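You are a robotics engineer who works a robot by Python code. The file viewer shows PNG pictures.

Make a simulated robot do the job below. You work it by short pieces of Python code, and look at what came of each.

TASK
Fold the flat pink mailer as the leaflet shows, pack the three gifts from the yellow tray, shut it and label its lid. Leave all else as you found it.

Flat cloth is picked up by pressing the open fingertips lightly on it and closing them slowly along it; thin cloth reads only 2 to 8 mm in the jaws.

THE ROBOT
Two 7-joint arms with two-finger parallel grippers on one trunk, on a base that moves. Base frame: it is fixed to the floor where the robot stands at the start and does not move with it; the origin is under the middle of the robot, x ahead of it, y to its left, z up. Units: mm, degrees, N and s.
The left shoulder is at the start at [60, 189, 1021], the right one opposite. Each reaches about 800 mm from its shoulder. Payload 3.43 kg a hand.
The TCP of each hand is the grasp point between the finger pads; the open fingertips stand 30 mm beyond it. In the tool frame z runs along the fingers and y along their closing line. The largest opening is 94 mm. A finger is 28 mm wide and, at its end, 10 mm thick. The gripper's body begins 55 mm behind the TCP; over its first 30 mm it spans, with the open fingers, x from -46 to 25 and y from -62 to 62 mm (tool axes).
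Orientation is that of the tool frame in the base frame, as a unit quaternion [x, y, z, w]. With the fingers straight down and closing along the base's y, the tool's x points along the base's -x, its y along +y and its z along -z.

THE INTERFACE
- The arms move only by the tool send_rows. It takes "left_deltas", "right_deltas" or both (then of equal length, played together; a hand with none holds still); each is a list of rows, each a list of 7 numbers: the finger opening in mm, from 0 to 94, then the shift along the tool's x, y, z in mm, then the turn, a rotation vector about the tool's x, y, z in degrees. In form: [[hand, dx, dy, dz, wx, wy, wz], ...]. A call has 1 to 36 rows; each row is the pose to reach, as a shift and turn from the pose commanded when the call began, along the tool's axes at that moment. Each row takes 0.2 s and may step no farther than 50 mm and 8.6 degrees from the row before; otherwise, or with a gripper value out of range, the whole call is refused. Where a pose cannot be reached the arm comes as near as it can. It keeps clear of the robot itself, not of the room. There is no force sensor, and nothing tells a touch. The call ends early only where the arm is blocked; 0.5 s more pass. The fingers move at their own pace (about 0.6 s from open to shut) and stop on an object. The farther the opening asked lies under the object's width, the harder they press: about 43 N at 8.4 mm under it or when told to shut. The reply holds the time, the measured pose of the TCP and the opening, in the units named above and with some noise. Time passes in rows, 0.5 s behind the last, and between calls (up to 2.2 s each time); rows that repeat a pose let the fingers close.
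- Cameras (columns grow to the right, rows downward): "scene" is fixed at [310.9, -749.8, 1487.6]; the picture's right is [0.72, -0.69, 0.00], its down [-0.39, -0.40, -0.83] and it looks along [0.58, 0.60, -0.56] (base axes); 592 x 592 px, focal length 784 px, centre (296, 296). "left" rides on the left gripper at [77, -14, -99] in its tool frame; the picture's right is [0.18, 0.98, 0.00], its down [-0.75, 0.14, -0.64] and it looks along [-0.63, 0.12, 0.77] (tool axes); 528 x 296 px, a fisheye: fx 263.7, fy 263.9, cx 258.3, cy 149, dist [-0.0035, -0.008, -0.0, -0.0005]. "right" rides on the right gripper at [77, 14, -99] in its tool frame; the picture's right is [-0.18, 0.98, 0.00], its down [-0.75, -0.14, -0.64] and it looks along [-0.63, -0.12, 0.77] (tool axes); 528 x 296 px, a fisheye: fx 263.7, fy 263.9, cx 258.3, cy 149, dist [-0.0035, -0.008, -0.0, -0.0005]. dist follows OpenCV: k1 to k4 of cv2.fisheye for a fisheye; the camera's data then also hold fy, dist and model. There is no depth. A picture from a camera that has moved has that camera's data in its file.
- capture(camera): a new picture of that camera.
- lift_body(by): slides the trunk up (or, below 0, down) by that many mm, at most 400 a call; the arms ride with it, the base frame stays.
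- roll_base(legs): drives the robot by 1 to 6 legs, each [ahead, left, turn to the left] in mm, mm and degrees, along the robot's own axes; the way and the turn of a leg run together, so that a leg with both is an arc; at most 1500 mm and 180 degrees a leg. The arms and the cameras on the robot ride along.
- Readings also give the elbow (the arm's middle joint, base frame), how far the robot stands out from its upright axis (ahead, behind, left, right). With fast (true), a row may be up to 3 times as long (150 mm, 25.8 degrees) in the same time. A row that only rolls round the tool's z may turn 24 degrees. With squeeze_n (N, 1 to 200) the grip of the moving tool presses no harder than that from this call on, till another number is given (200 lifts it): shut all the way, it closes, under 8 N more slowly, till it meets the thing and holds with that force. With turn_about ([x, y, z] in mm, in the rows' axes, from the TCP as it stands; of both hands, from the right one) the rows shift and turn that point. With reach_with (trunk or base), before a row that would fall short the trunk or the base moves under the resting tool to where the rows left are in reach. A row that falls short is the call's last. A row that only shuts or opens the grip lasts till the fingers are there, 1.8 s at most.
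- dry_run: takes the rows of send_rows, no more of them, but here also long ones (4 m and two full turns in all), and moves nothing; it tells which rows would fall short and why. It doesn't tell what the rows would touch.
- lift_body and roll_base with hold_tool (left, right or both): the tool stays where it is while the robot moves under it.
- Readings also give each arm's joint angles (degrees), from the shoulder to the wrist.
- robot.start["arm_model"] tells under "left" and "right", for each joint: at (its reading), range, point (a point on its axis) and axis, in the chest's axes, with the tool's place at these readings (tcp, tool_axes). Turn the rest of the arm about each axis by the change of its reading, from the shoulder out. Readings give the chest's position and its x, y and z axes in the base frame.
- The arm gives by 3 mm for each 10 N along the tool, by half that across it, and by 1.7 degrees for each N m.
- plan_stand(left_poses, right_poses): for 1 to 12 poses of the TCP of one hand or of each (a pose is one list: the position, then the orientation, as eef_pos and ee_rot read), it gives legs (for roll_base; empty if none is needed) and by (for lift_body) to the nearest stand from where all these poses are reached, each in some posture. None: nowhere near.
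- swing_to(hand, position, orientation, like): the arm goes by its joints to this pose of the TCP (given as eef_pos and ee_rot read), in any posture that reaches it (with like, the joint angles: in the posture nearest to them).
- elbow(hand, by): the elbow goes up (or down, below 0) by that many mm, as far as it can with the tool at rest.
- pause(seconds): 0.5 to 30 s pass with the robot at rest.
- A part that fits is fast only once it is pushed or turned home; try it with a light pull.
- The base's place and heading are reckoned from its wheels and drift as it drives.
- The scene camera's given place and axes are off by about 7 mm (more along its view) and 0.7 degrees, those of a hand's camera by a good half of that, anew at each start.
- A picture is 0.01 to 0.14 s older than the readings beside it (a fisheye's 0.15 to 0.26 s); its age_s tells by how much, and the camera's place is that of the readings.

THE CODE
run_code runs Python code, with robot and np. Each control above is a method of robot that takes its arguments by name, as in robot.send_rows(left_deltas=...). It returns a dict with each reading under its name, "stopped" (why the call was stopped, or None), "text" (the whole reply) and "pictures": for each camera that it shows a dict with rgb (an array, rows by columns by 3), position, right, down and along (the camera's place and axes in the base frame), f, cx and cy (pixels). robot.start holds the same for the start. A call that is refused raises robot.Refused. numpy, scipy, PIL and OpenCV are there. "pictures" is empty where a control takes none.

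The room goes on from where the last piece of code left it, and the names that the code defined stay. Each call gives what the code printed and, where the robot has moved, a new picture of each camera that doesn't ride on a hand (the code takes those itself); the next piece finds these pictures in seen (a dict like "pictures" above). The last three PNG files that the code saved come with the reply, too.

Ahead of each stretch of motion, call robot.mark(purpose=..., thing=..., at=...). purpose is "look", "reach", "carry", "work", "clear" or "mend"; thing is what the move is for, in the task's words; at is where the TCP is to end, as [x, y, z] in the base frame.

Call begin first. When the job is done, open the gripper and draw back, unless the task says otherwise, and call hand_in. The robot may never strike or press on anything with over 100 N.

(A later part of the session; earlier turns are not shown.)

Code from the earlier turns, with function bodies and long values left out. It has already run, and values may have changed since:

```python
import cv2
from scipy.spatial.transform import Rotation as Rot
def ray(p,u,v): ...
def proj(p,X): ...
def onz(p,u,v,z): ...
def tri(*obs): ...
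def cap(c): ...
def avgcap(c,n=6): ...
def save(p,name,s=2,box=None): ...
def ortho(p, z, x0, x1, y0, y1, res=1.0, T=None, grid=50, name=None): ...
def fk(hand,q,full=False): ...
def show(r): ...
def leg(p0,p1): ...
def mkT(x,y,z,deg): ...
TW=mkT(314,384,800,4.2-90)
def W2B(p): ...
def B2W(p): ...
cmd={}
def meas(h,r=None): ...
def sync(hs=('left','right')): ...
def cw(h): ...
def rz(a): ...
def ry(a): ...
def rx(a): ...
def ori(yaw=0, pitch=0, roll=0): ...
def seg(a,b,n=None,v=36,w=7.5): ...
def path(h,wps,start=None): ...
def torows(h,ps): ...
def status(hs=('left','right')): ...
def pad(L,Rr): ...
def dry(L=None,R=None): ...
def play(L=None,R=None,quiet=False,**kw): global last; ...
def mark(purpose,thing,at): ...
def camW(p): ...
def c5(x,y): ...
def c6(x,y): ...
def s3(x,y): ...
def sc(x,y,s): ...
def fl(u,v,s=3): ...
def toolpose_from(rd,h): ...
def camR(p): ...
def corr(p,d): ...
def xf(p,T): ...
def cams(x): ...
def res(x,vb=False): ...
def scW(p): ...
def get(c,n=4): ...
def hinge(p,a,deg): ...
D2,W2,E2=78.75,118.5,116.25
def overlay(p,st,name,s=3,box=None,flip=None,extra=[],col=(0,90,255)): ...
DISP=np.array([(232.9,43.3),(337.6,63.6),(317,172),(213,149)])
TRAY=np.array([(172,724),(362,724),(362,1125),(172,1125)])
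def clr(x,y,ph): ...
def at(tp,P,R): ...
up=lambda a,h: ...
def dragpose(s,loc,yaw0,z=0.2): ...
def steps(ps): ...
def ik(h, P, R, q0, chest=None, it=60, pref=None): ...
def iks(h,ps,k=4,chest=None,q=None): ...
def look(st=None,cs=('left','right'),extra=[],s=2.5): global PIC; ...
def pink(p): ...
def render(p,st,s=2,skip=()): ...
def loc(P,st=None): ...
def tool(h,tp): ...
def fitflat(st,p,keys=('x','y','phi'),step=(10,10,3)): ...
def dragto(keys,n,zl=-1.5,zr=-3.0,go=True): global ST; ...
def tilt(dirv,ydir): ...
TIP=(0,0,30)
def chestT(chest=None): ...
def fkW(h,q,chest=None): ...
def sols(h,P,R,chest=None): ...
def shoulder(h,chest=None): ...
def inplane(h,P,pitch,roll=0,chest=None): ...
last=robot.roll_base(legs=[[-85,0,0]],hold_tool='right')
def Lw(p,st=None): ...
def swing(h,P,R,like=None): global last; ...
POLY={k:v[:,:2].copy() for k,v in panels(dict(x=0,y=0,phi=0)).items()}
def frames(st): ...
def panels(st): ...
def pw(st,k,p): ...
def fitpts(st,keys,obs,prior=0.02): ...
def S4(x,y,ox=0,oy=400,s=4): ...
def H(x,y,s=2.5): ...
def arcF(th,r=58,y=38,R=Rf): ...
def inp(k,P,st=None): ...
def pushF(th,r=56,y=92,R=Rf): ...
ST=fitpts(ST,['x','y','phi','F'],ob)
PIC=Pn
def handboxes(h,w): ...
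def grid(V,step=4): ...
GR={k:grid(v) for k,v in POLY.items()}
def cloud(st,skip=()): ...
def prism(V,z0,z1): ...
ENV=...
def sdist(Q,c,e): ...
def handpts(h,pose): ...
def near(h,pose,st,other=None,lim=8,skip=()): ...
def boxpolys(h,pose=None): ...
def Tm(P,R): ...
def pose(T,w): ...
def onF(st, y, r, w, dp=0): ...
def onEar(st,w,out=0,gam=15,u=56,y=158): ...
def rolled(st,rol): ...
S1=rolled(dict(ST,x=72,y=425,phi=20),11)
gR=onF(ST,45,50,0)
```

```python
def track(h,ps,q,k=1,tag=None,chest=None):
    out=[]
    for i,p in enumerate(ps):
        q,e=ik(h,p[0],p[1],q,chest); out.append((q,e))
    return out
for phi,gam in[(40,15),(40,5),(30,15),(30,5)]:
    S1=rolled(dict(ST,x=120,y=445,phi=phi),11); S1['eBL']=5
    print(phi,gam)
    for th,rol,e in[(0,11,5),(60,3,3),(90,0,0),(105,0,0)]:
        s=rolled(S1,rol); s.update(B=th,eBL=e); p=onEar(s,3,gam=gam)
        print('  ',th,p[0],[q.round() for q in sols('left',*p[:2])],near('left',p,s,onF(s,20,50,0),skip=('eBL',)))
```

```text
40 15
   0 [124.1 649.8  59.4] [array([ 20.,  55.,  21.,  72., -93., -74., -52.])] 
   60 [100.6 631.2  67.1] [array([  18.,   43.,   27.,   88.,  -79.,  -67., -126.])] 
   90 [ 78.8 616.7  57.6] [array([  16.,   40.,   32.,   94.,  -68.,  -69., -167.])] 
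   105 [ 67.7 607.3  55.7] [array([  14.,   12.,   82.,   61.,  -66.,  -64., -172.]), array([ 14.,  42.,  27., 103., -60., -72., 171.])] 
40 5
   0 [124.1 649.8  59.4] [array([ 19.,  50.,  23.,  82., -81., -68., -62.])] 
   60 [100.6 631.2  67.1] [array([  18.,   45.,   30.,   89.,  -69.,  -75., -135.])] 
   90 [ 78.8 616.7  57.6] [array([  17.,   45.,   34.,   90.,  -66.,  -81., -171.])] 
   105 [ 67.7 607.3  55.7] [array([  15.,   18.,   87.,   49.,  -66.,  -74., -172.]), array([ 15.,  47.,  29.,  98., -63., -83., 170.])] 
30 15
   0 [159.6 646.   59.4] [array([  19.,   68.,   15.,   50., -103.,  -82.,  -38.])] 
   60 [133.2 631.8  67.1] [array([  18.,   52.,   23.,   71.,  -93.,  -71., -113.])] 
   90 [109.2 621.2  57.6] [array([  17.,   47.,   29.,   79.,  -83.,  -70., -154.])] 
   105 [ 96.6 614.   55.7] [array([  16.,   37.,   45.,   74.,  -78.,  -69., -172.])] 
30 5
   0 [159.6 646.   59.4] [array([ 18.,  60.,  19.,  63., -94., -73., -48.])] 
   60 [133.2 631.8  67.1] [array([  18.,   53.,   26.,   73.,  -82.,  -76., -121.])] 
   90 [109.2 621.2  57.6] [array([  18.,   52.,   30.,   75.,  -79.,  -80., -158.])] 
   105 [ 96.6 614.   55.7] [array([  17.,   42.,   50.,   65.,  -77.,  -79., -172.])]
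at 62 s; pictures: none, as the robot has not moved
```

```python
def lerp(a,b,t): return {k:a.get(k,0)+(b.get(k,0)-a.get(k,0))*t for k in set(a)|set(b)}
print(onF(ST,45,50,0,10)[1][:,2],onF(ST,45,50,0,-10)[1][:,2])
DPI=-8 if abs(onF(ST,45,50,0,-8)[1][2,2])>abs(onF(ST,45,50,0,8)[1][2,2]) else 8
g0=onF(ST,45,50,36,DPI); print(DPI,np.degrees(np.arccos(-g0[1][2,2])))
ga=(g0[0]-g0[1][:,2]*68,g0[1],36)
S1=rolled(dict(ST,x=112,y=445,phi=31),11); S1['eBL']=5
eS=onEar(S1,46,95)
Pc=cw('right')[0]
Rp=path('right',[(Pc+[-4,-2,30],None,10,2),(Pc+[-20,5,85],None,25,2),(*ga,4),(*g0,4),(None,None,0,1)])
Lmid=(np.array([10,700,130.]),ori(-45,55,35),20)
Lp=path('left',[(cw('left')[0]+[-35,35,25],None,0,2),(*Lmid,6),(eS[0]+[-25,0,75],eS[1],46,9)])
print(steps([cw('right')]+Rp),steps([cw('left')]+Lp),len(Lp),len(Rp))
Lq,Rq,n=pad(Lp,Rp)
for i in range(n): print(i,'L',near('left',Lq[i],ST,Rq[i]),'| R',near('right',Rq[i],ST))
carry=[lerp(ST,rolled(dict(ST,x=119,y=448),9),t) for t in(.33,.67,1)]
carry+=[lerp(carry[-1],S1,t) for t in np.arange(1,11)/10]
Rc=[onF(s,45,50,0,DPI) for s in carry]
dry(Lp,Rp+Rc); iks('right',Rp+Rc,3); iks('left',Lp,4)
print([near('left',Lp[-1],s,p,15) for s,p in zip(carry,Rc)])
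```

```text
[ 0.2 -0.1 -1. ] [ 0.5 -0.2 -0.8]
8 15.499999999999961
(np.float64(32.415292198276546), np.float64(9.378793788930539)) (np.float64(27.726341266023542), np.float64(9.130534427343287)) 17 13
0 L  | R 
1 L  | R 
2 L  | R 
3 L  | R 
4 L  | R 
5 L  | R 
6 L  | R tip+/F:8
7 L  | R 
8 L  | R 
9 L  | R 
10 L  | R 
11 L  | R 
12 L  | R tip+/F:0 fin+/F:-3 tip-/F:-3 fin-/F:0
13 L  | R tip+/F:0 fin+/F:-3 tip-/F:-3 fin-/F:0
14 L  | R tip+/F:0 fin+/F:-3 tip-/F:-3 fin-/F:0
15 L  | R tip+/F:0 fin+/F:-3 tip-/F:-3 fin-/F:0
16 L  | R tip+/F:0 fin+/F:-3 tip-/F:-3 fin-/F:0
26 rows: every row is in reach
right 2 [107. 418.  86.] [-13.  38.  22.  62.   4.  50. -23.] 0.0
right 5 [ 68. 478. 113.] [-24.  32.  21.  70.  -7.  49. -23.] 0.0
right 8 [ 41. 533.  97.] [-34.  33.  20.  73. -18.  46. -22.] 0.0
right 11 [ 53. 527.  48.] [-32.  39.  23.  70. -19.  41. -21.] 0.0
right 14 [ 47. 524.  65.] [-31.  33.  22.  78. -16.  33. -23.] 0.0
right 17 [ 30. 506.  75.] [-27.  28.  19.  91.  -6.  24. -45.] 0.0
right 20 [ 15. 477.  77.] [-22.  25.  18.  99.  14.  21. -84.] 0.0
right 23 [  8. 445.  78.] [ -15.   25.   17.  101.   29.   25. -120.] 0.0
right 25 [  9. 425.  79.] [ -10.   26.   16.  100.   32.   31. -137.] 0.0
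left 3 [ -9. 645. 101.] [ 10.  20.  13. 137. -42. -43.  -3.] 0.0
left 7 [ 10. 700. 130.] [ 27.  24.  11. 122. -88. -51.  -7.] 0.0
left 11 [ 49. 716. 143.] [ 31.  32.  17. 101. -98. -68. -24.] 0.0
left 15 [ 89. 731. 156.] [  31.   43.   21.   70. -108.  -85.  -35.] 0.0
left 16 [ 99. 735. 160.] [  30.   47.   22.   60. -110.  -90.  -37.] 0.0
['', '', '', '', '', '', '', '', '', '', '', '', '']
at 62 s; pictures: scene
```

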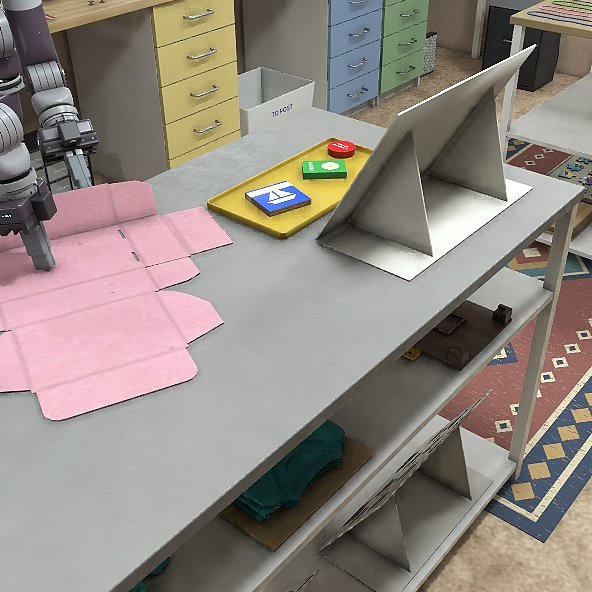

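```python
for ph in(50,55,60):
    s=dict(ST,x=112,y=445,phi=ph); print(ph,[q.round() for q in sols('right',*onF(s,45,50,0,DPI+6)[:2])])
Rp=path('right',[(Pc+[-4,-2,30],None,10,2),(Pc+[-20,5,85],None,25,2),(*ga,5),(*g0,4),(None,None,0,1),(None,None,0,2)])
Lp=path('left',[(cw('left')[0]+[-35,35,25],None,0,2),(*Lmid,6),(eS[0]+[-25,0,75],eS[1],46,10)])
print(steps([cw('right')]+Rp),steps([cw('left')]+Lp))
mark('reach','front wall of the mailer',g0[0])
play(Lp,Rp)
ST['F']=74
look(ST,('right','left'))
```

```text
50 [array([ -11.,   27.,   22.,   93.,   12.,   30., -140.])]
55 [array([ -10.,   28.,   22.,   92.,   13.,   32., -148.])]
60 [array([  -8.,   29.,   22.,   90.,   14.,   34., -154.])]
(np.float64(28.853076092507024), np.float64(7.503035031144433)) (np.float64(27.726341266023542), np.float64(9.130534427343287))
Traceback (most recent call last):
  File "code51", line 8, in <module>
    play(Lp,Rp)
    ~~~~^^^^^^^
  File "code10", line 66, in play
    last=robot.send_rows(**a)
Refused: row 3 steps farther than a row can; nothing moved
at 62 s; pictures: scene
```

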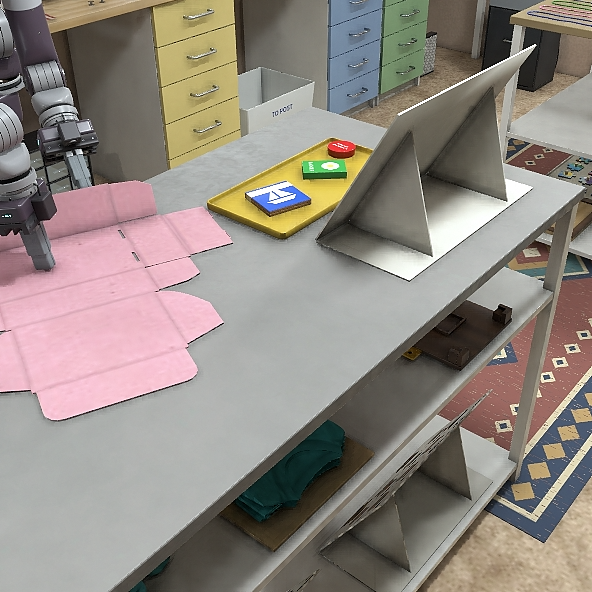

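```python
def seg(a,b,n=None,v=36,w=7.5):
    (P0,R0_,w0),(P1,R1_,w1)=a,b
    rv=Rot.from_matrix(R0_.T@R1_).as_rotvec(); d=np.linalg.norm(np.array(P1)-P0); an=np.degrees(np.linalg.norm(rv))
    if n is None: n=max(1,int(np.ceil(max(d/v,an/w))))
    n=max(n,int(np.ceil(max(d/48,an/8.3))))
    return [(P0+(np.array(P1)-P0)*t,R0_@Rot.from_rotvec(rv*t).as_matrix(),w0+(w1-w0)*t) for t in np.arange(1,n+1)/n]
Lp=path('left',[(cw('left')[0]+[-35,35,25],None,0,2),(*Lmid,6),(eS[0]+[-25,0,75],eS[1],46,8)])
print(steps([cw('right')]+Rp),steps([cw('left')]+Lp),len(Lp))
mark('reach','front wall of the mailer',g0[0])
play(Lp,Rp)
ST['F']=74
look(ST,('right','left'))
```

```text
(np.float64(28.853076092507024), np.float64(7.503035031144433)) (np.float64(27.726341266023542), np.float64(7.885525558011632)) 18
["left joints allow a turn about the tool's z of: [140.0, -210.0]", "right joints allow a turn about the tool's z of: [190.0, -150.0]"]
left at [ 99.2 736.2 161. ] err [0.5 1.3 1.3] rot err [-0.   0.1 -0.1] w 45.8 q [30.4, 48.2, 17.6, 64.7, -110.3, -89.9, -38.1]
right at [ 51.9 527.5  51.5] err [-1.4  0.1  3.8] rot err [-0.1  0.1  0. ] w 6.8 q [-32.5, 39.0, 19.1, 73.5, -19.4, 40.9, -21.2]
chest [-462.9  496.4  226.3] t 66.6
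at 67 s; pictures: scene, r.png, l.png
```

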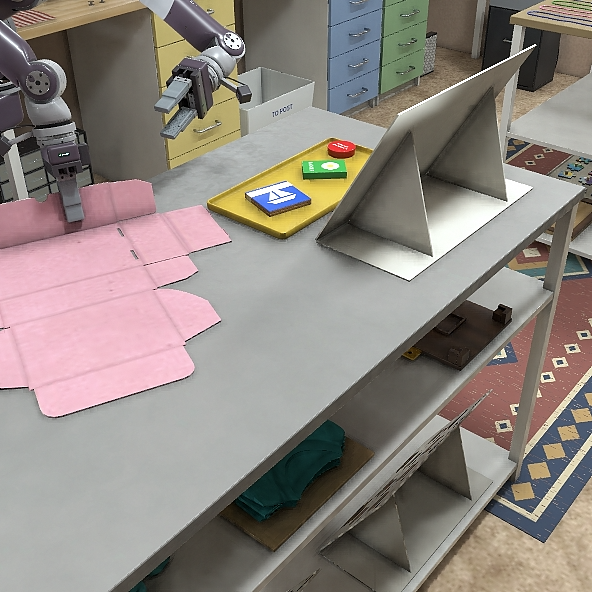

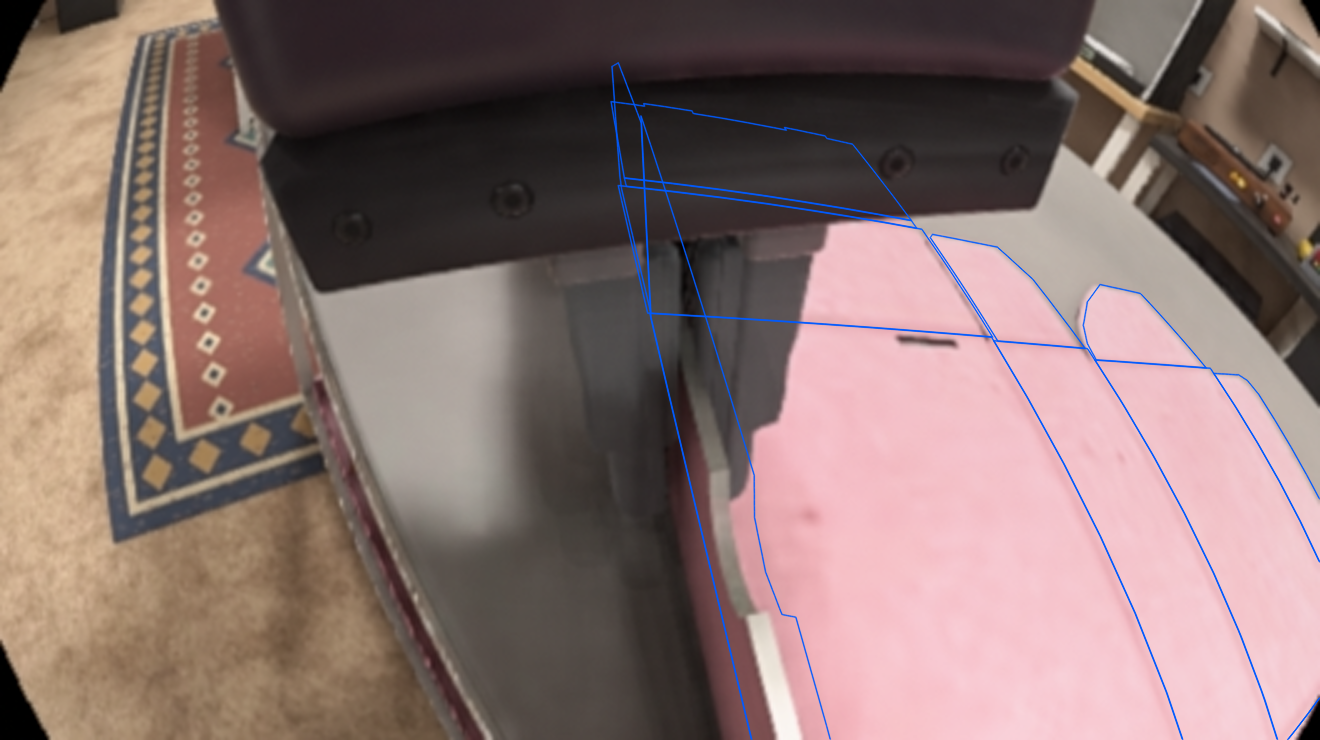

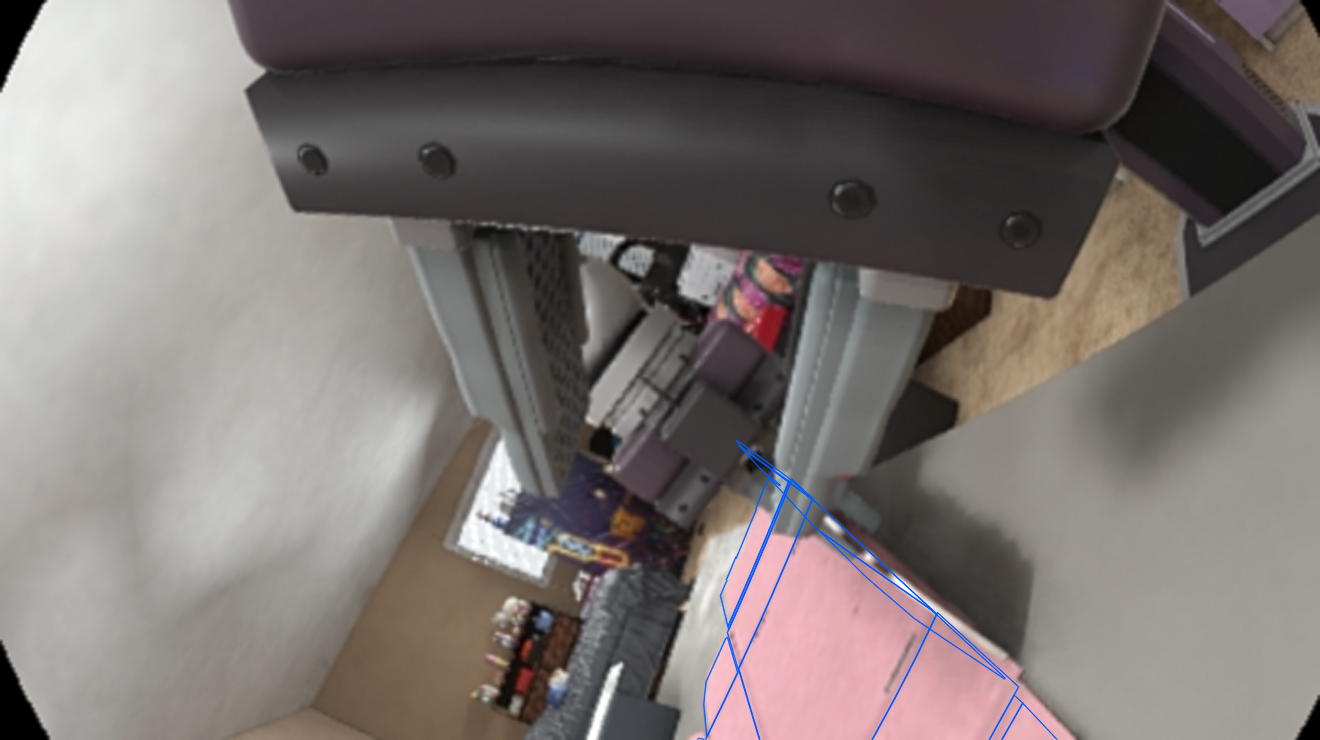

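```python
Rc=[(p[0]+[0,0,3],p[1],0) for p in Rc]
mark('carry','pink mailer',Rc[-1][0])
play(R=Rc)
ST=dict(S1,F=74,eBL=0,z=S1['z']+1)
look(ST,('right','left'))
overlay(PIC['scene'],ST,'s.png',s=4,box=(0,300,1400,1400))
```

```text
["right joints allow a turn about the tool's z of: [310.0, -40.0]"]
left at [ 98.3 734.8 160.7] err [-0.4 -0.1  1. ] rot err [-0.   0.1 -0.1] w 45.8 q [30.4, 48.2, 17.7, 64.7, -110.3, -89.9, -38.1]
right at [  7.3 423.6  86.2] err [-1.8 -0.9  3.9] rot err [-0.4  0.3 -0.1] w 6.8 q [-10.4, 17.1, 30.3, 90.8, 27.8, 34.5, -132.7]
chest [-462.6  495.9  226.3] t 70.0
at 70 s; pictures: scene, r.png, l.png, s.png
```

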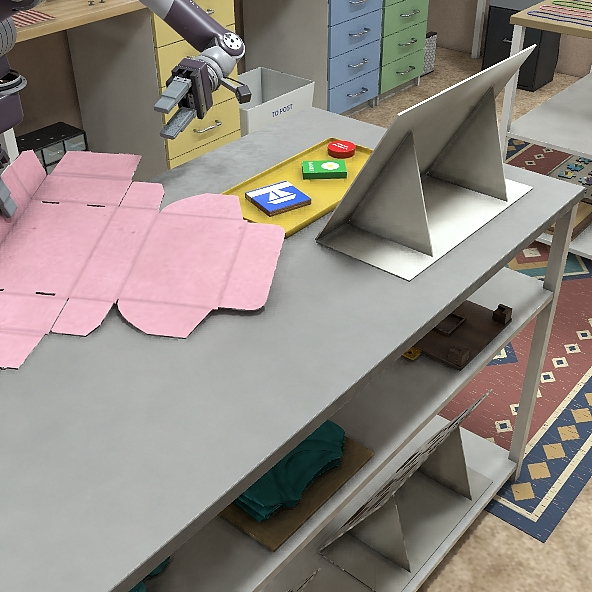

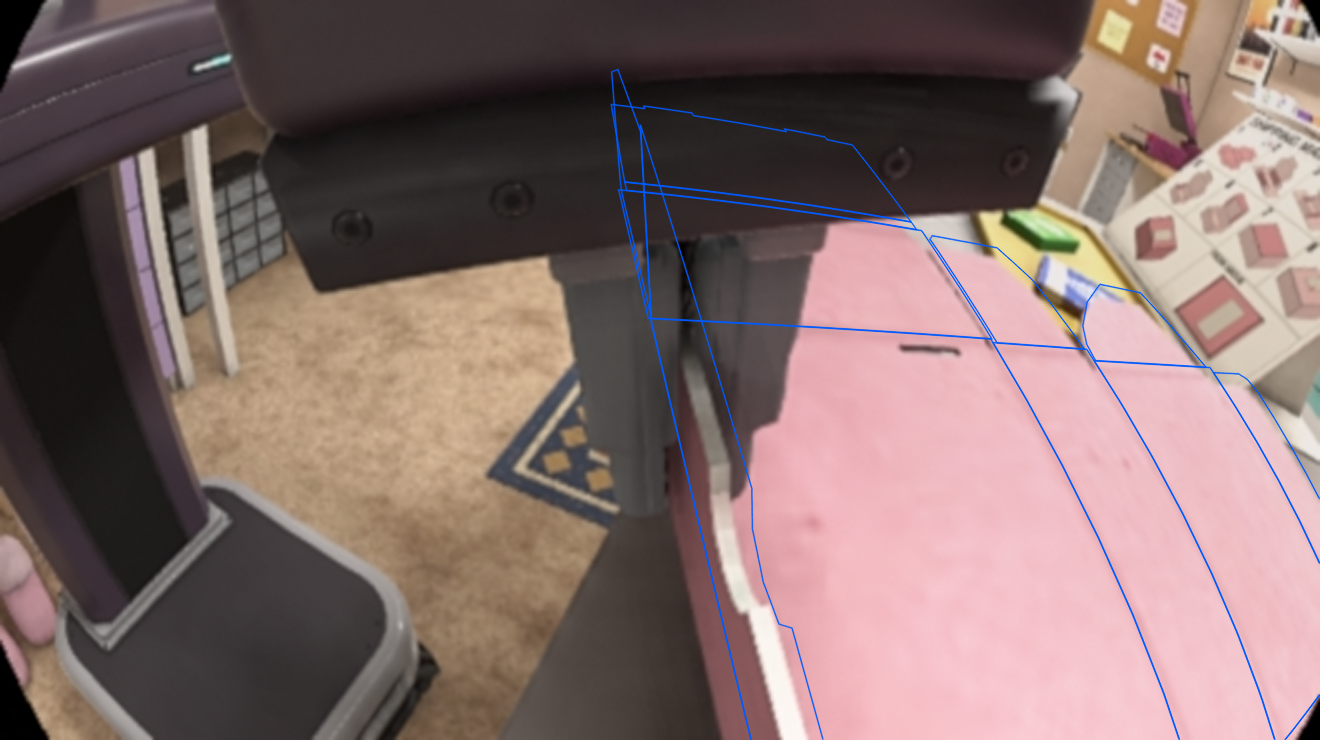

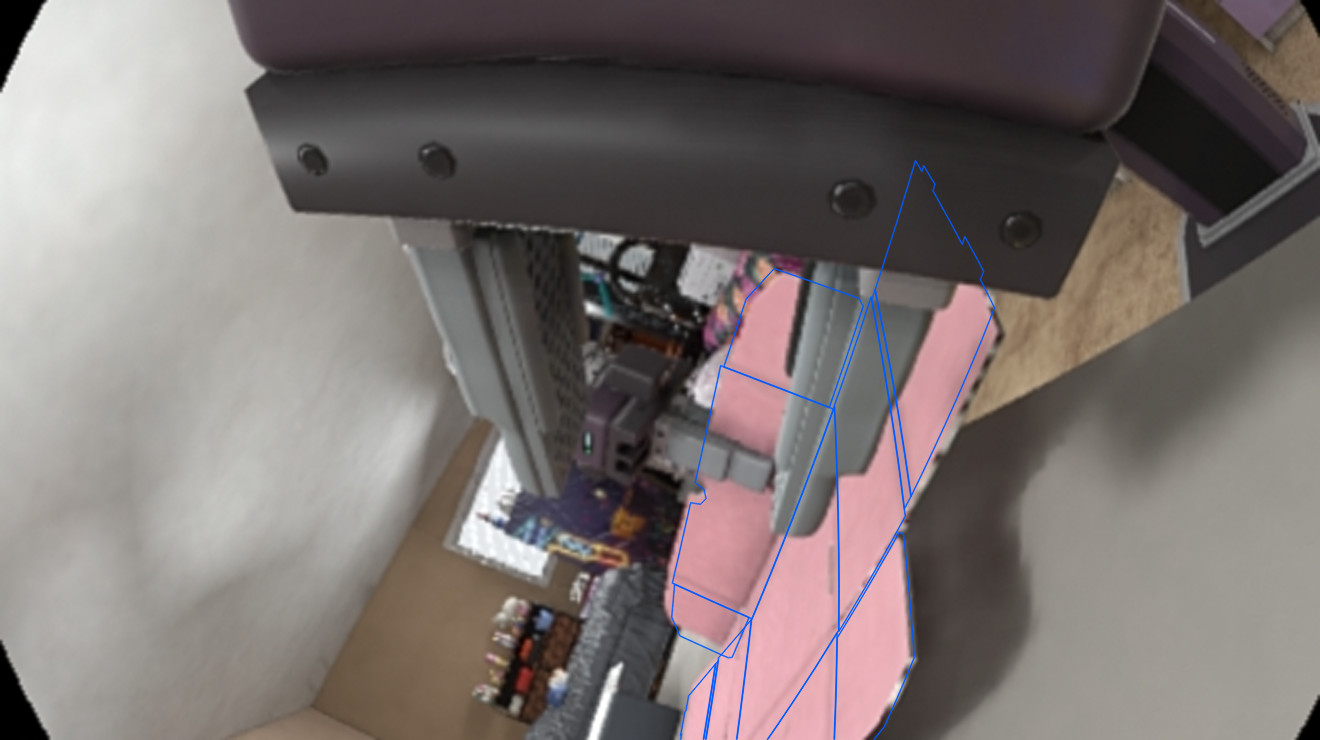

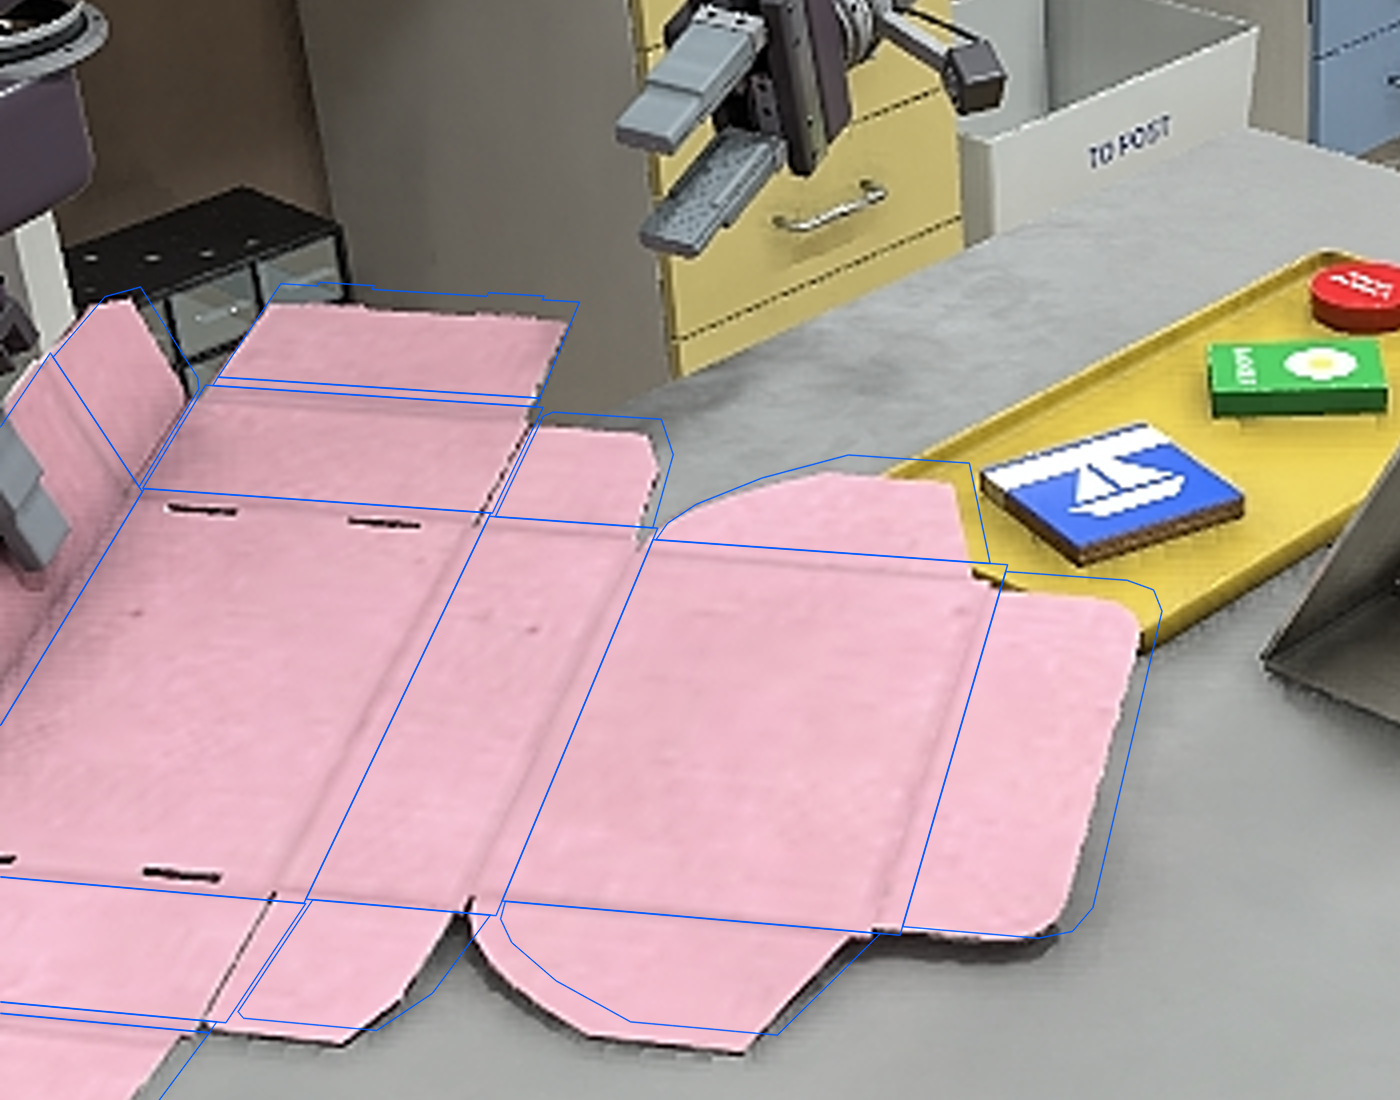

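```python
def fixcmd(h,dP):
    P,R,w=cmd[h]; cmd[h]=(P+TW[:3,:3]@np.array(dP,float),R,w)
fixcmd('right',[-1.0,-0.4,3.8])
S=lambda x,y:S4(x,y,0,300)
ob=[('scene','iL',(-73,275.5),S(270,305)),('scene','iL',(73,275.5),S(567,322)),('scene','base',(-42,112.3),S(201,510)),('scene','base',(42,112.3),S(384,523)),('scene','base',(42,-112.3),S(182,875)),('scene','base',(-40,39),S(135,613)),
('scene','eFL',(-135,191.5),S(130,299)),('scene','eBL',(135,191.5),S(648,435)),('scene','dL',(278,175),S(952,484)),('scene','lid',(307.5,108.5),S(975,585)),('scene','lid',(307.5,-108.5),S(868,935)),('scene','dR',(278,-175),S(745,1050)),('scene','B',(153.7,-110),S(470,900)),('scene','eBR',(135,-191.5),S(343,1042)),
('right','base',(42,112.3),H(930,350)),('right','base',(-40,39),H(812,522)),('right','F',(-153.7,11),H(718,463)),('right','F',(-153.7,-11),H(757,607)),('left','iL',(73,275.5),H(1002,335)),('left','eBL',(135,191.5),H(913,660))]
ST=fitpts(ST,['x','y','z','phi','pit','rol','F','B','lid','oL','dR','eBR'],ob)
P,R,w=meas('right'); Fr=frames(ST)['F']; print(Fr[:3,:3].T@R, inp('F',P), inp('F',P+R@TIP))
overlay(PIC['scene'],ST,'s.png',s=4,box=(0,300,1400,1400))
save(PIC['right']['rgb'][::-1,::-1],'r.png',7,(200,80,360,296))
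```

```text
{'x': 107.7, 'y': 436.3, 'phi': 30.1, 'z': 32.2, 'F': 74.7, 'rol': 8.1, 'pit': -0.1, 'B': -0.9, 'lid': -0.3, 'oL': 0.2, 'oR': 11, 'eBR': -0.6, 'dR': 1.7, 'eBL': 0} res [1.7 1.  1.  0.8 1.9 1.3 1.7 0.2 0.6 3.5 0.4 1.1 2.1 0.9 1.3 2.8 0.3 1.1
 5.  2.2]
[[ 0. -0.  1.]
 [-1.  0.  0.]
 [-0. -1. -0.]] [-128.7   46.5   -1.4] [-98.7  48.   -1.6]
at 70 s; pictures: s.png, r.png
```

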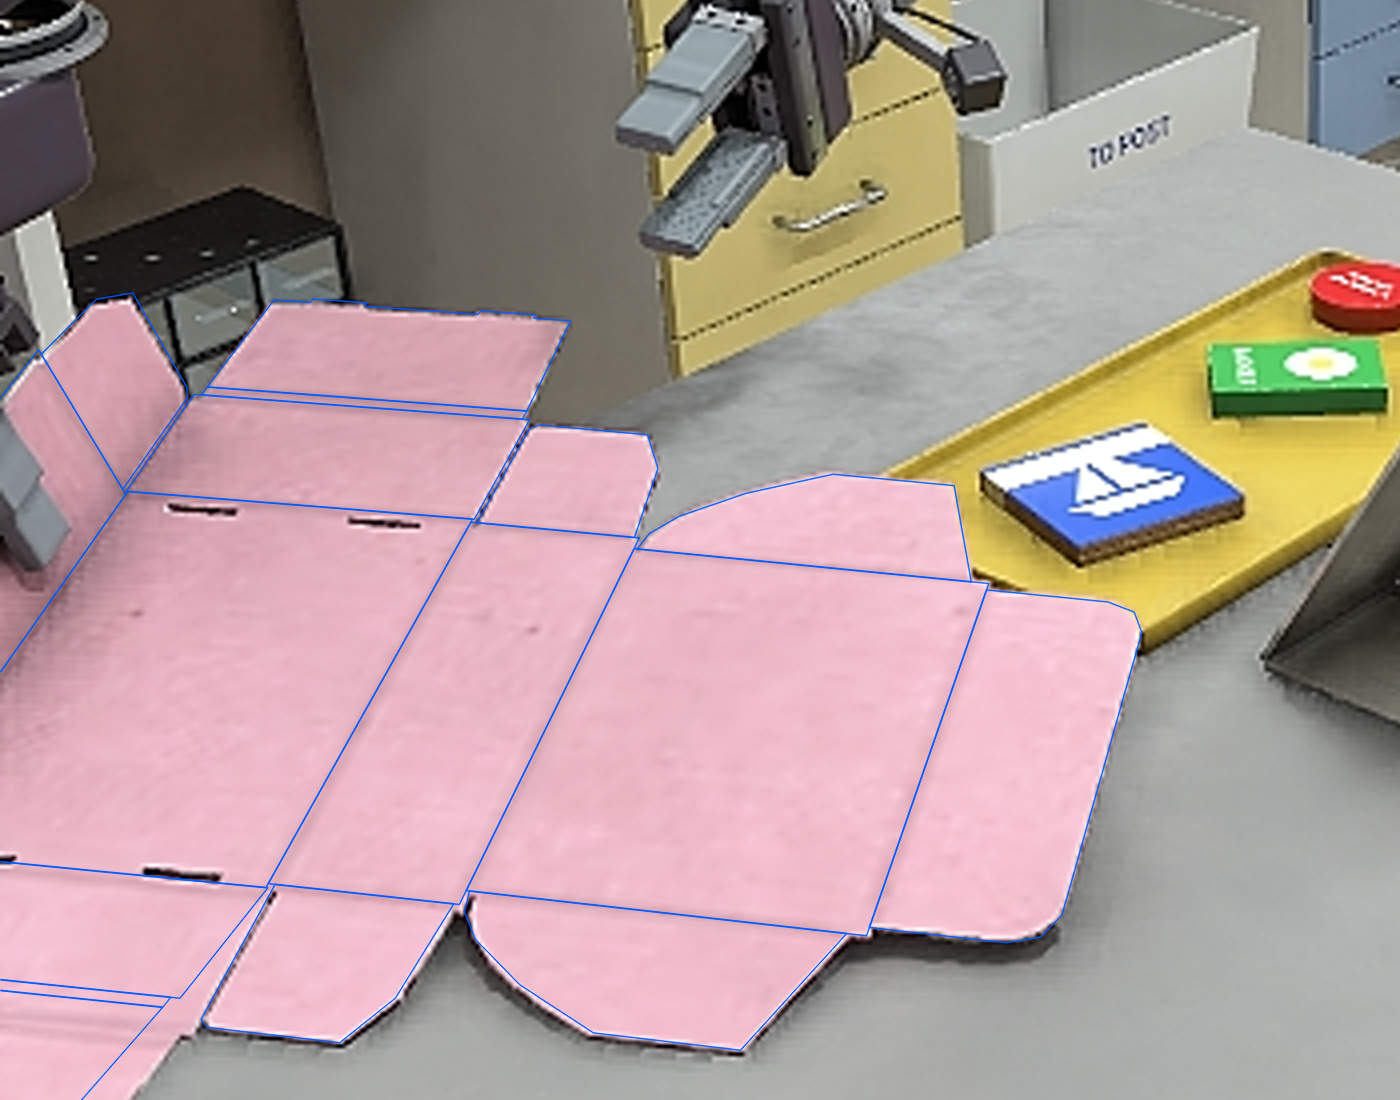

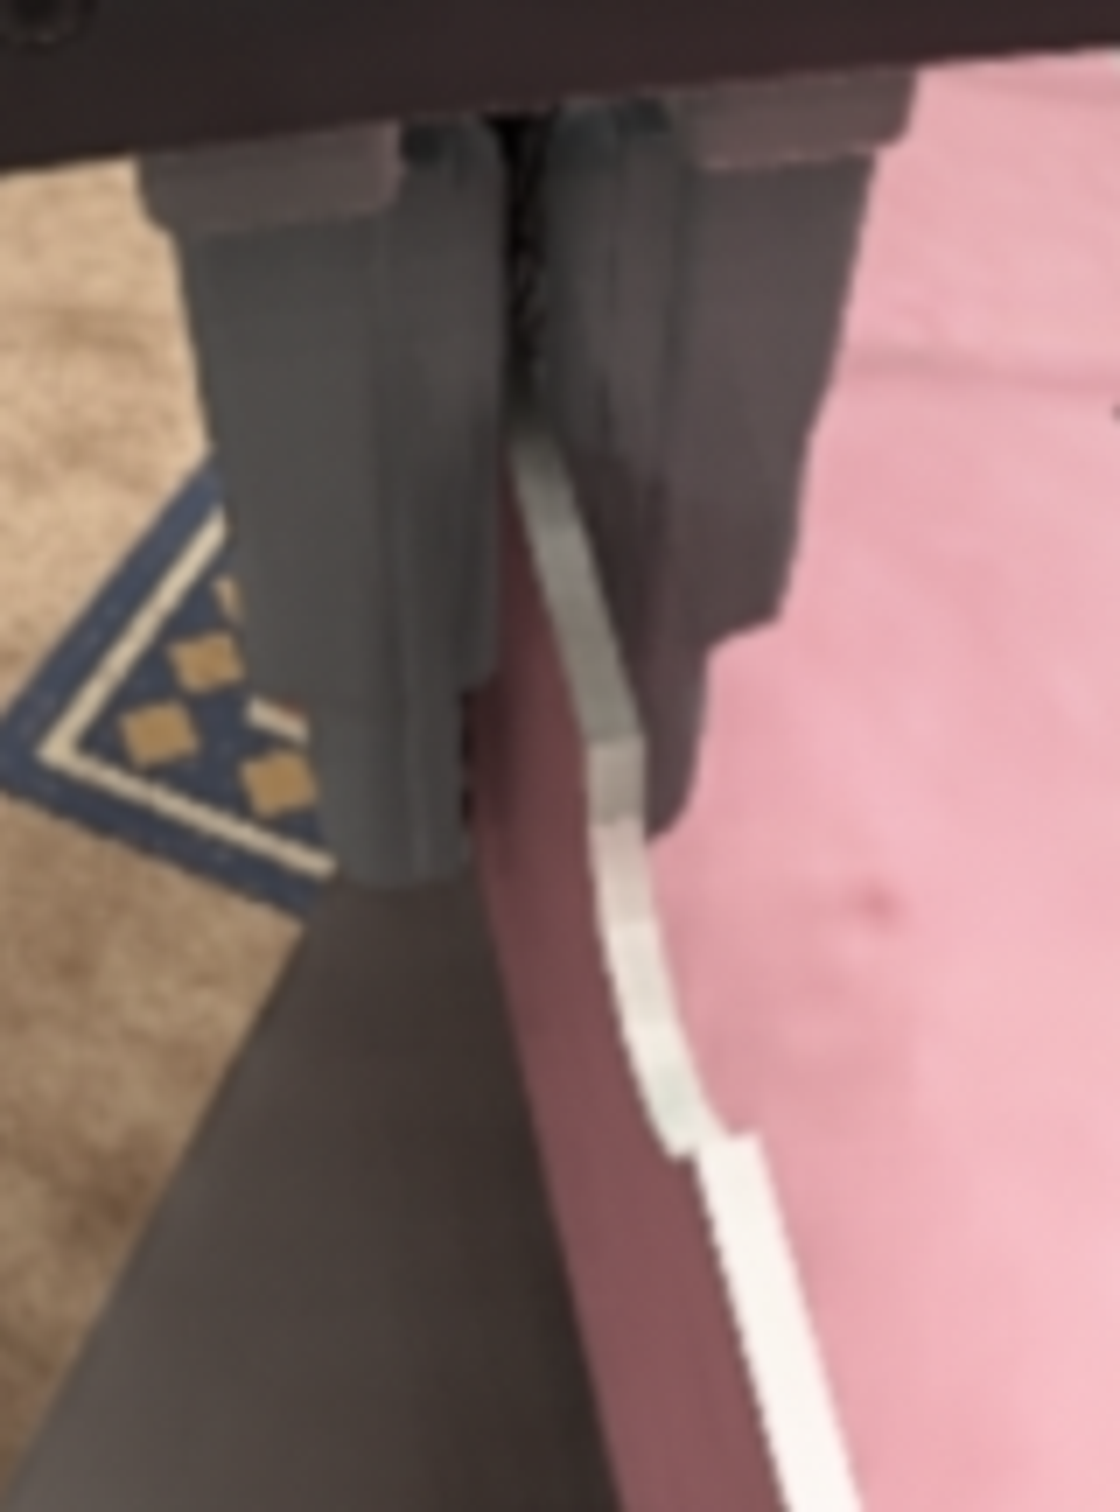

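```python
ST.update(oR=0,oL=0,eBR=0,dR=0,B=-0.5,lid=0)
Se=dict(ST,eBL=5)
e0=onEar(Se,40,0); e1=onEar(Se,40,78)
Lp=path('left',[(e1[0]+[0,0,22],e1[1],40,3),(*e1,2),(*e0,4)])
for p in Lp: print(p[0],near('left',p,ST,cw('right'),10))
dry(Lp)
mark('reach','back wall of the mailer (by its ear)',e0[0])
play(L=Lp)
look(ST,('left',))
overlay(PIC['scene'],ST,'s.png',s=5,box=(300,500,1500,1300))
```

```text
[108.1 727.4 138.5] 
[117.5 719.9 117.4] 
[126.9 712.4  96.2] 
[126.9 712.4  85.2] 
[126.9 712.4  74.2] 
[131.7 694.   70. ] 
[136.6 675.6  65.8] 
[141.4 657.1  61.5] 
[146.2 638.7  57.3] body/table:6
9 rows: every row is in reach
["left joints allow a turn about the tool's z of: [140.0, -210.0]"]
left at [146.3 637.3  57.2] err [ 0.1 -1.4 -0.1] rot err [ 0.2  0.  -0. ] w 40.4 q [18.5, 65.3, 18.1, 53.6, -100.3, -82.2, -42.6]
right at [  6.5 423.4  85.4] err [-1.6 -0.8 -0.7] rot err [-0.5  0.4  0.3] w 6.8 q [-10.4, 17.1, 30.3, 90.8, 27.6, 34.8, -132.9]
chest [-462.9  496.6  226.9] t 72.4
at 72 s; pictures: scene, l.png, s.png
```

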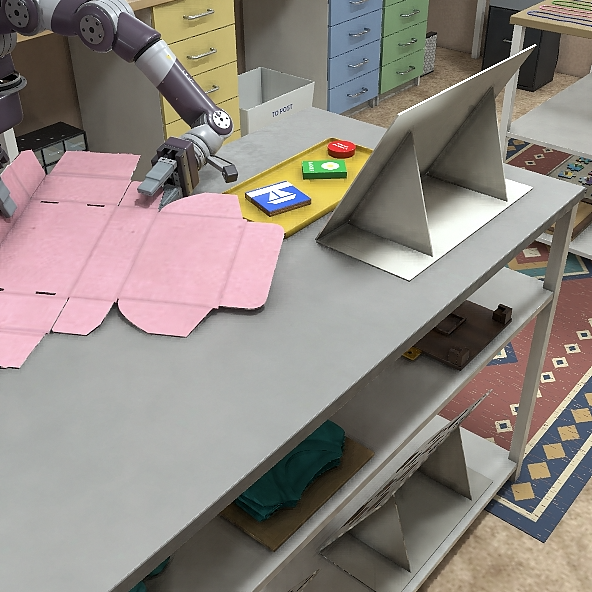

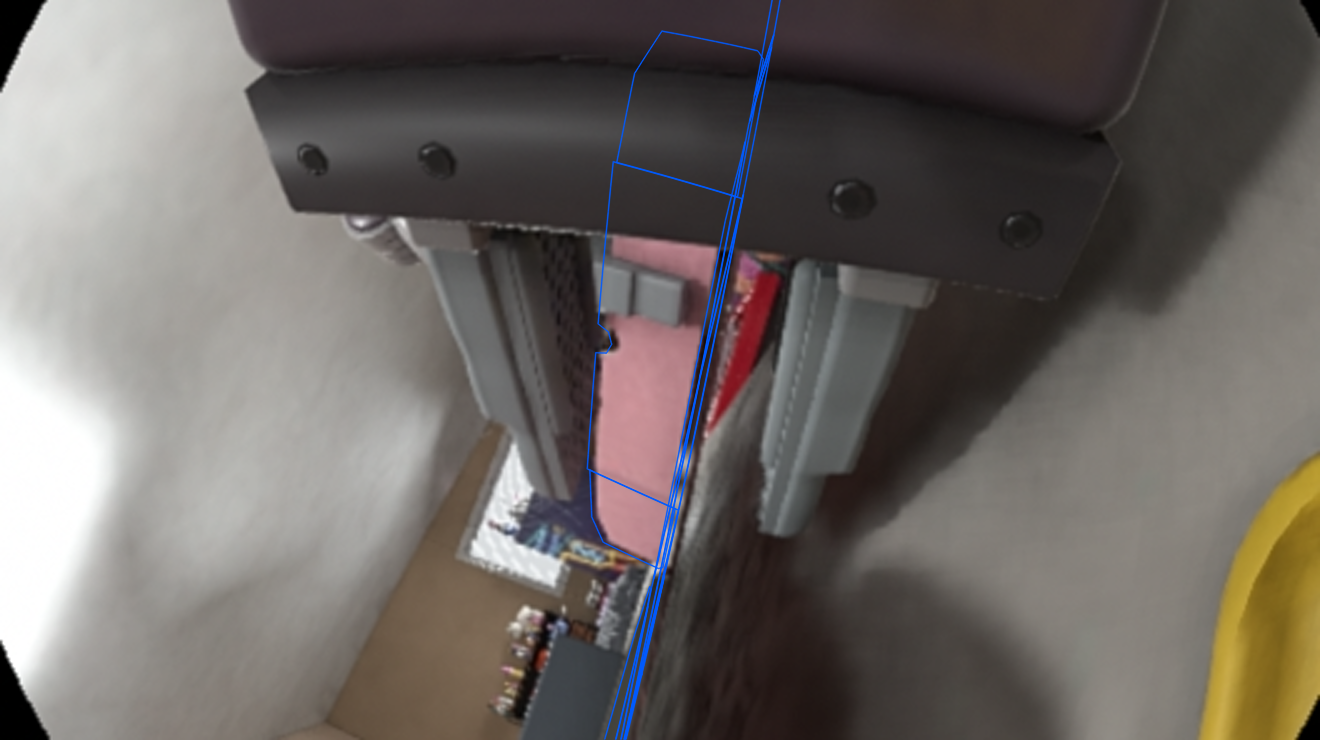

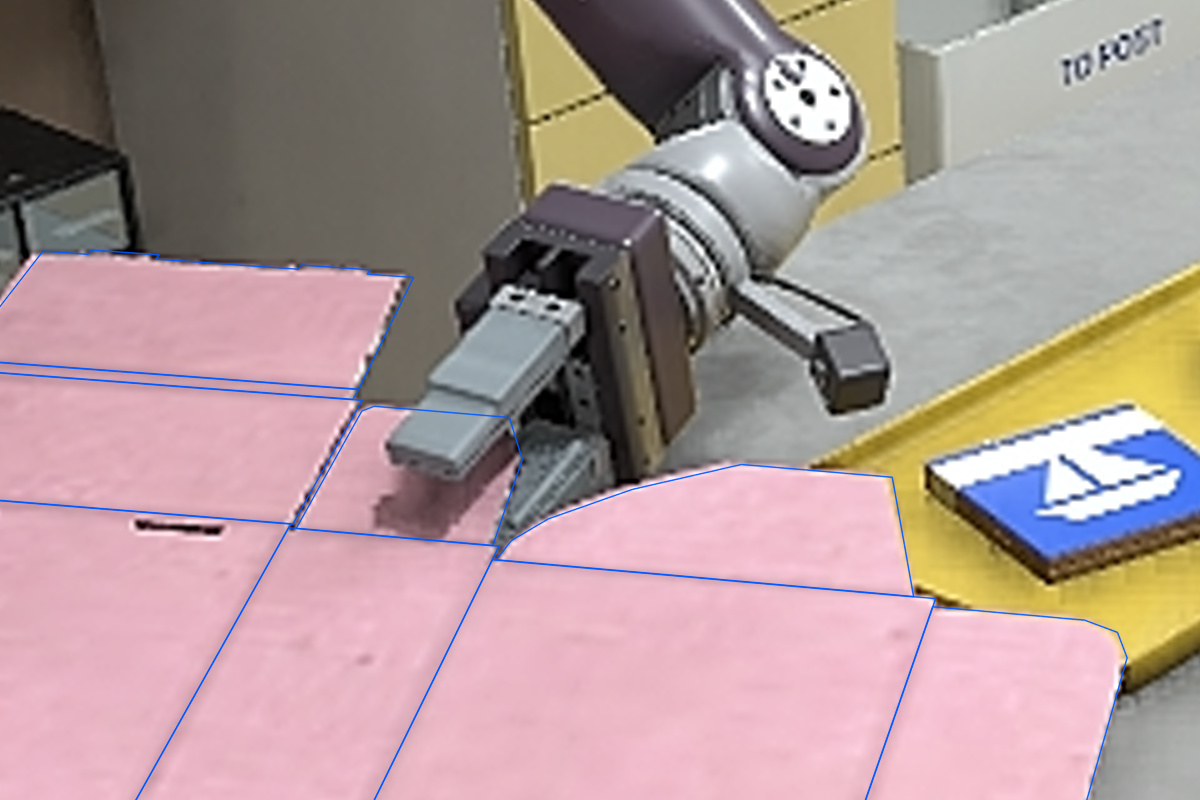

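```python
def rollstate(th):
    t=np.clip((th-15)/60,0,1); t=t*t*(3-2*t)
    return dict(ST,B=th,eBL=5*(1-t),rol=8.1*(1-t),z=32.2+(3.5-32.2)*t,pit=0)
UE=46
ths=np.linspace(-0.5,102,16)
Lroll=[onEar(rollstate(t),0,u=UE) for t in ths]; Rroll=[onF(rollstate(t),46.5,50,16) for t in ths]
for t,a,b in zip(ths,Lroll,Rroll): print(round(t),near('left',a,rollstate(t),b,8,skip=('eBL',)),'|',near('right',b,rollstate(t),None,8,skip=('F',)))
print(steps(Lroll),Rroll[0][0]-cw('right')[0],Rot.from_matrix(Rroll[0][1].T@cw('right')[1]).as_rotvec(degrees=True))
dry(Lroll,Rroll)
```

```text
0 body/table:6 | 
6  | 
13  | 
20  | 
27  | 
34  | 
40  | 
47  | 
54  | 
61  | 
68  | 
75  | 
82  | 
88  | 
95  | 
102  | 
(np.float64(6.666879035666438), np.float64(7.140779962338295)) [0.3 0.  0.4] [ 0.1 -3.  -0.1]
16 rows: every row is in reach
at 72 s; pictures: scene
```

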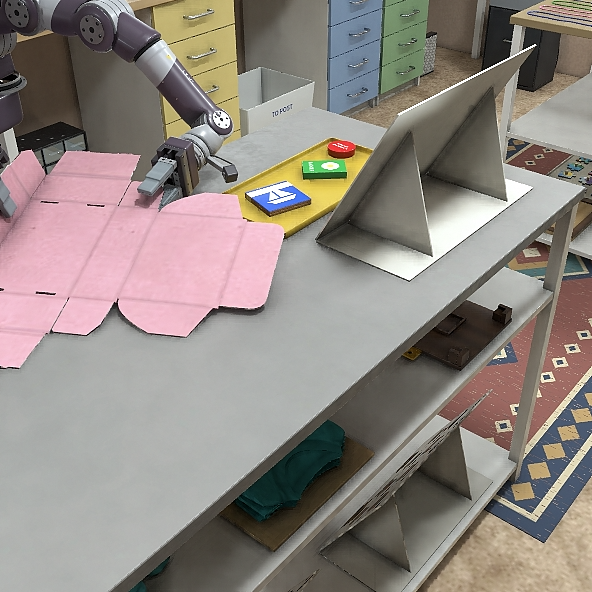

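```python
def ok(L=None,R=None):
    L,R,n=pad(L,R); kw={}
    if L: kw['left_deltas']=torows('left',L)
    if R: kw['right_deltas']=torows('right',R)
    return 'every row is in reach' in robot.dry_run(**kw)['text']
for TM in(112,108,105,102):
    ths=np.linspace(-0.5,TM,17)
    Lroll=[onEar(rollstate(t),0,u=UE) for t in ths]; Rroll=[onF(rollstate(t),46.5,50,16) for t in ths]
    if ok(Lroll,Rroll): break
print(TM)
p=Lroll[0]
mark('reach','back wall of the mailer (by its ear)',p[0])
play(L=[(p[0],p[1],20),(p[0],p[1],0),(p[0],p[1],0)])
if 3<last['left_width']<10:
    mark('work','back wall of the mailer',Lroll[-1][0])
    play(Lroll[1:],Rroll[1:])
    ST=rollstate(TM)
look(ST,('right',))
overlay(PIC['scene'],ST,'s.png',s=4,box=(0,0,1400,1500))
```

```text
112
["left joints allow a turn about the tool's z of: [130.0, -220.0]"]
left at [138.4 633.8  56. ] err [ 0.9  0.1 -1.6] rot err [0.1 0.  0.4] w 6.5 q [18.3, 62.4, 20.2, 56.8, -99.5, -81.4, -45.1]
right at [  7.4 423.   86.6] err [-0.8 -1.1  0.5] rot err [-0.6  0.7  0.5] w 6.8 q [-10.3, 17.2, 30.2, 90.8, 27.4, 35.2, -132.9]
chest [-462.8  496.6  226.9] t 73.2
["left joints allow a turn about the tool's z of: [0.0, -360.0]", "right joints allow a turn about the tool's z of: [290.0, -60.0]"]
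left at [ 81.7 604.   48.7] err [-0.   0.2  2.5] rot err [-0.1 -0.3  0.1] w 6.5 q [14.5, 20.1, 79.5, 50.0, -76.8, -66.7, -172.4]
right at [  3.9 432.1  52.1] err [-1.   1.7  0.4] rot err [0.1 0.5 0.1] w 16.2 q [-16.6, 19.5, 29.7, 95.5, 11.8, 21.2, -115.7]
chest [-464.1  496.8  223.8] t 77.0
at 77 s; pictures: scene, r.png, s.png
```

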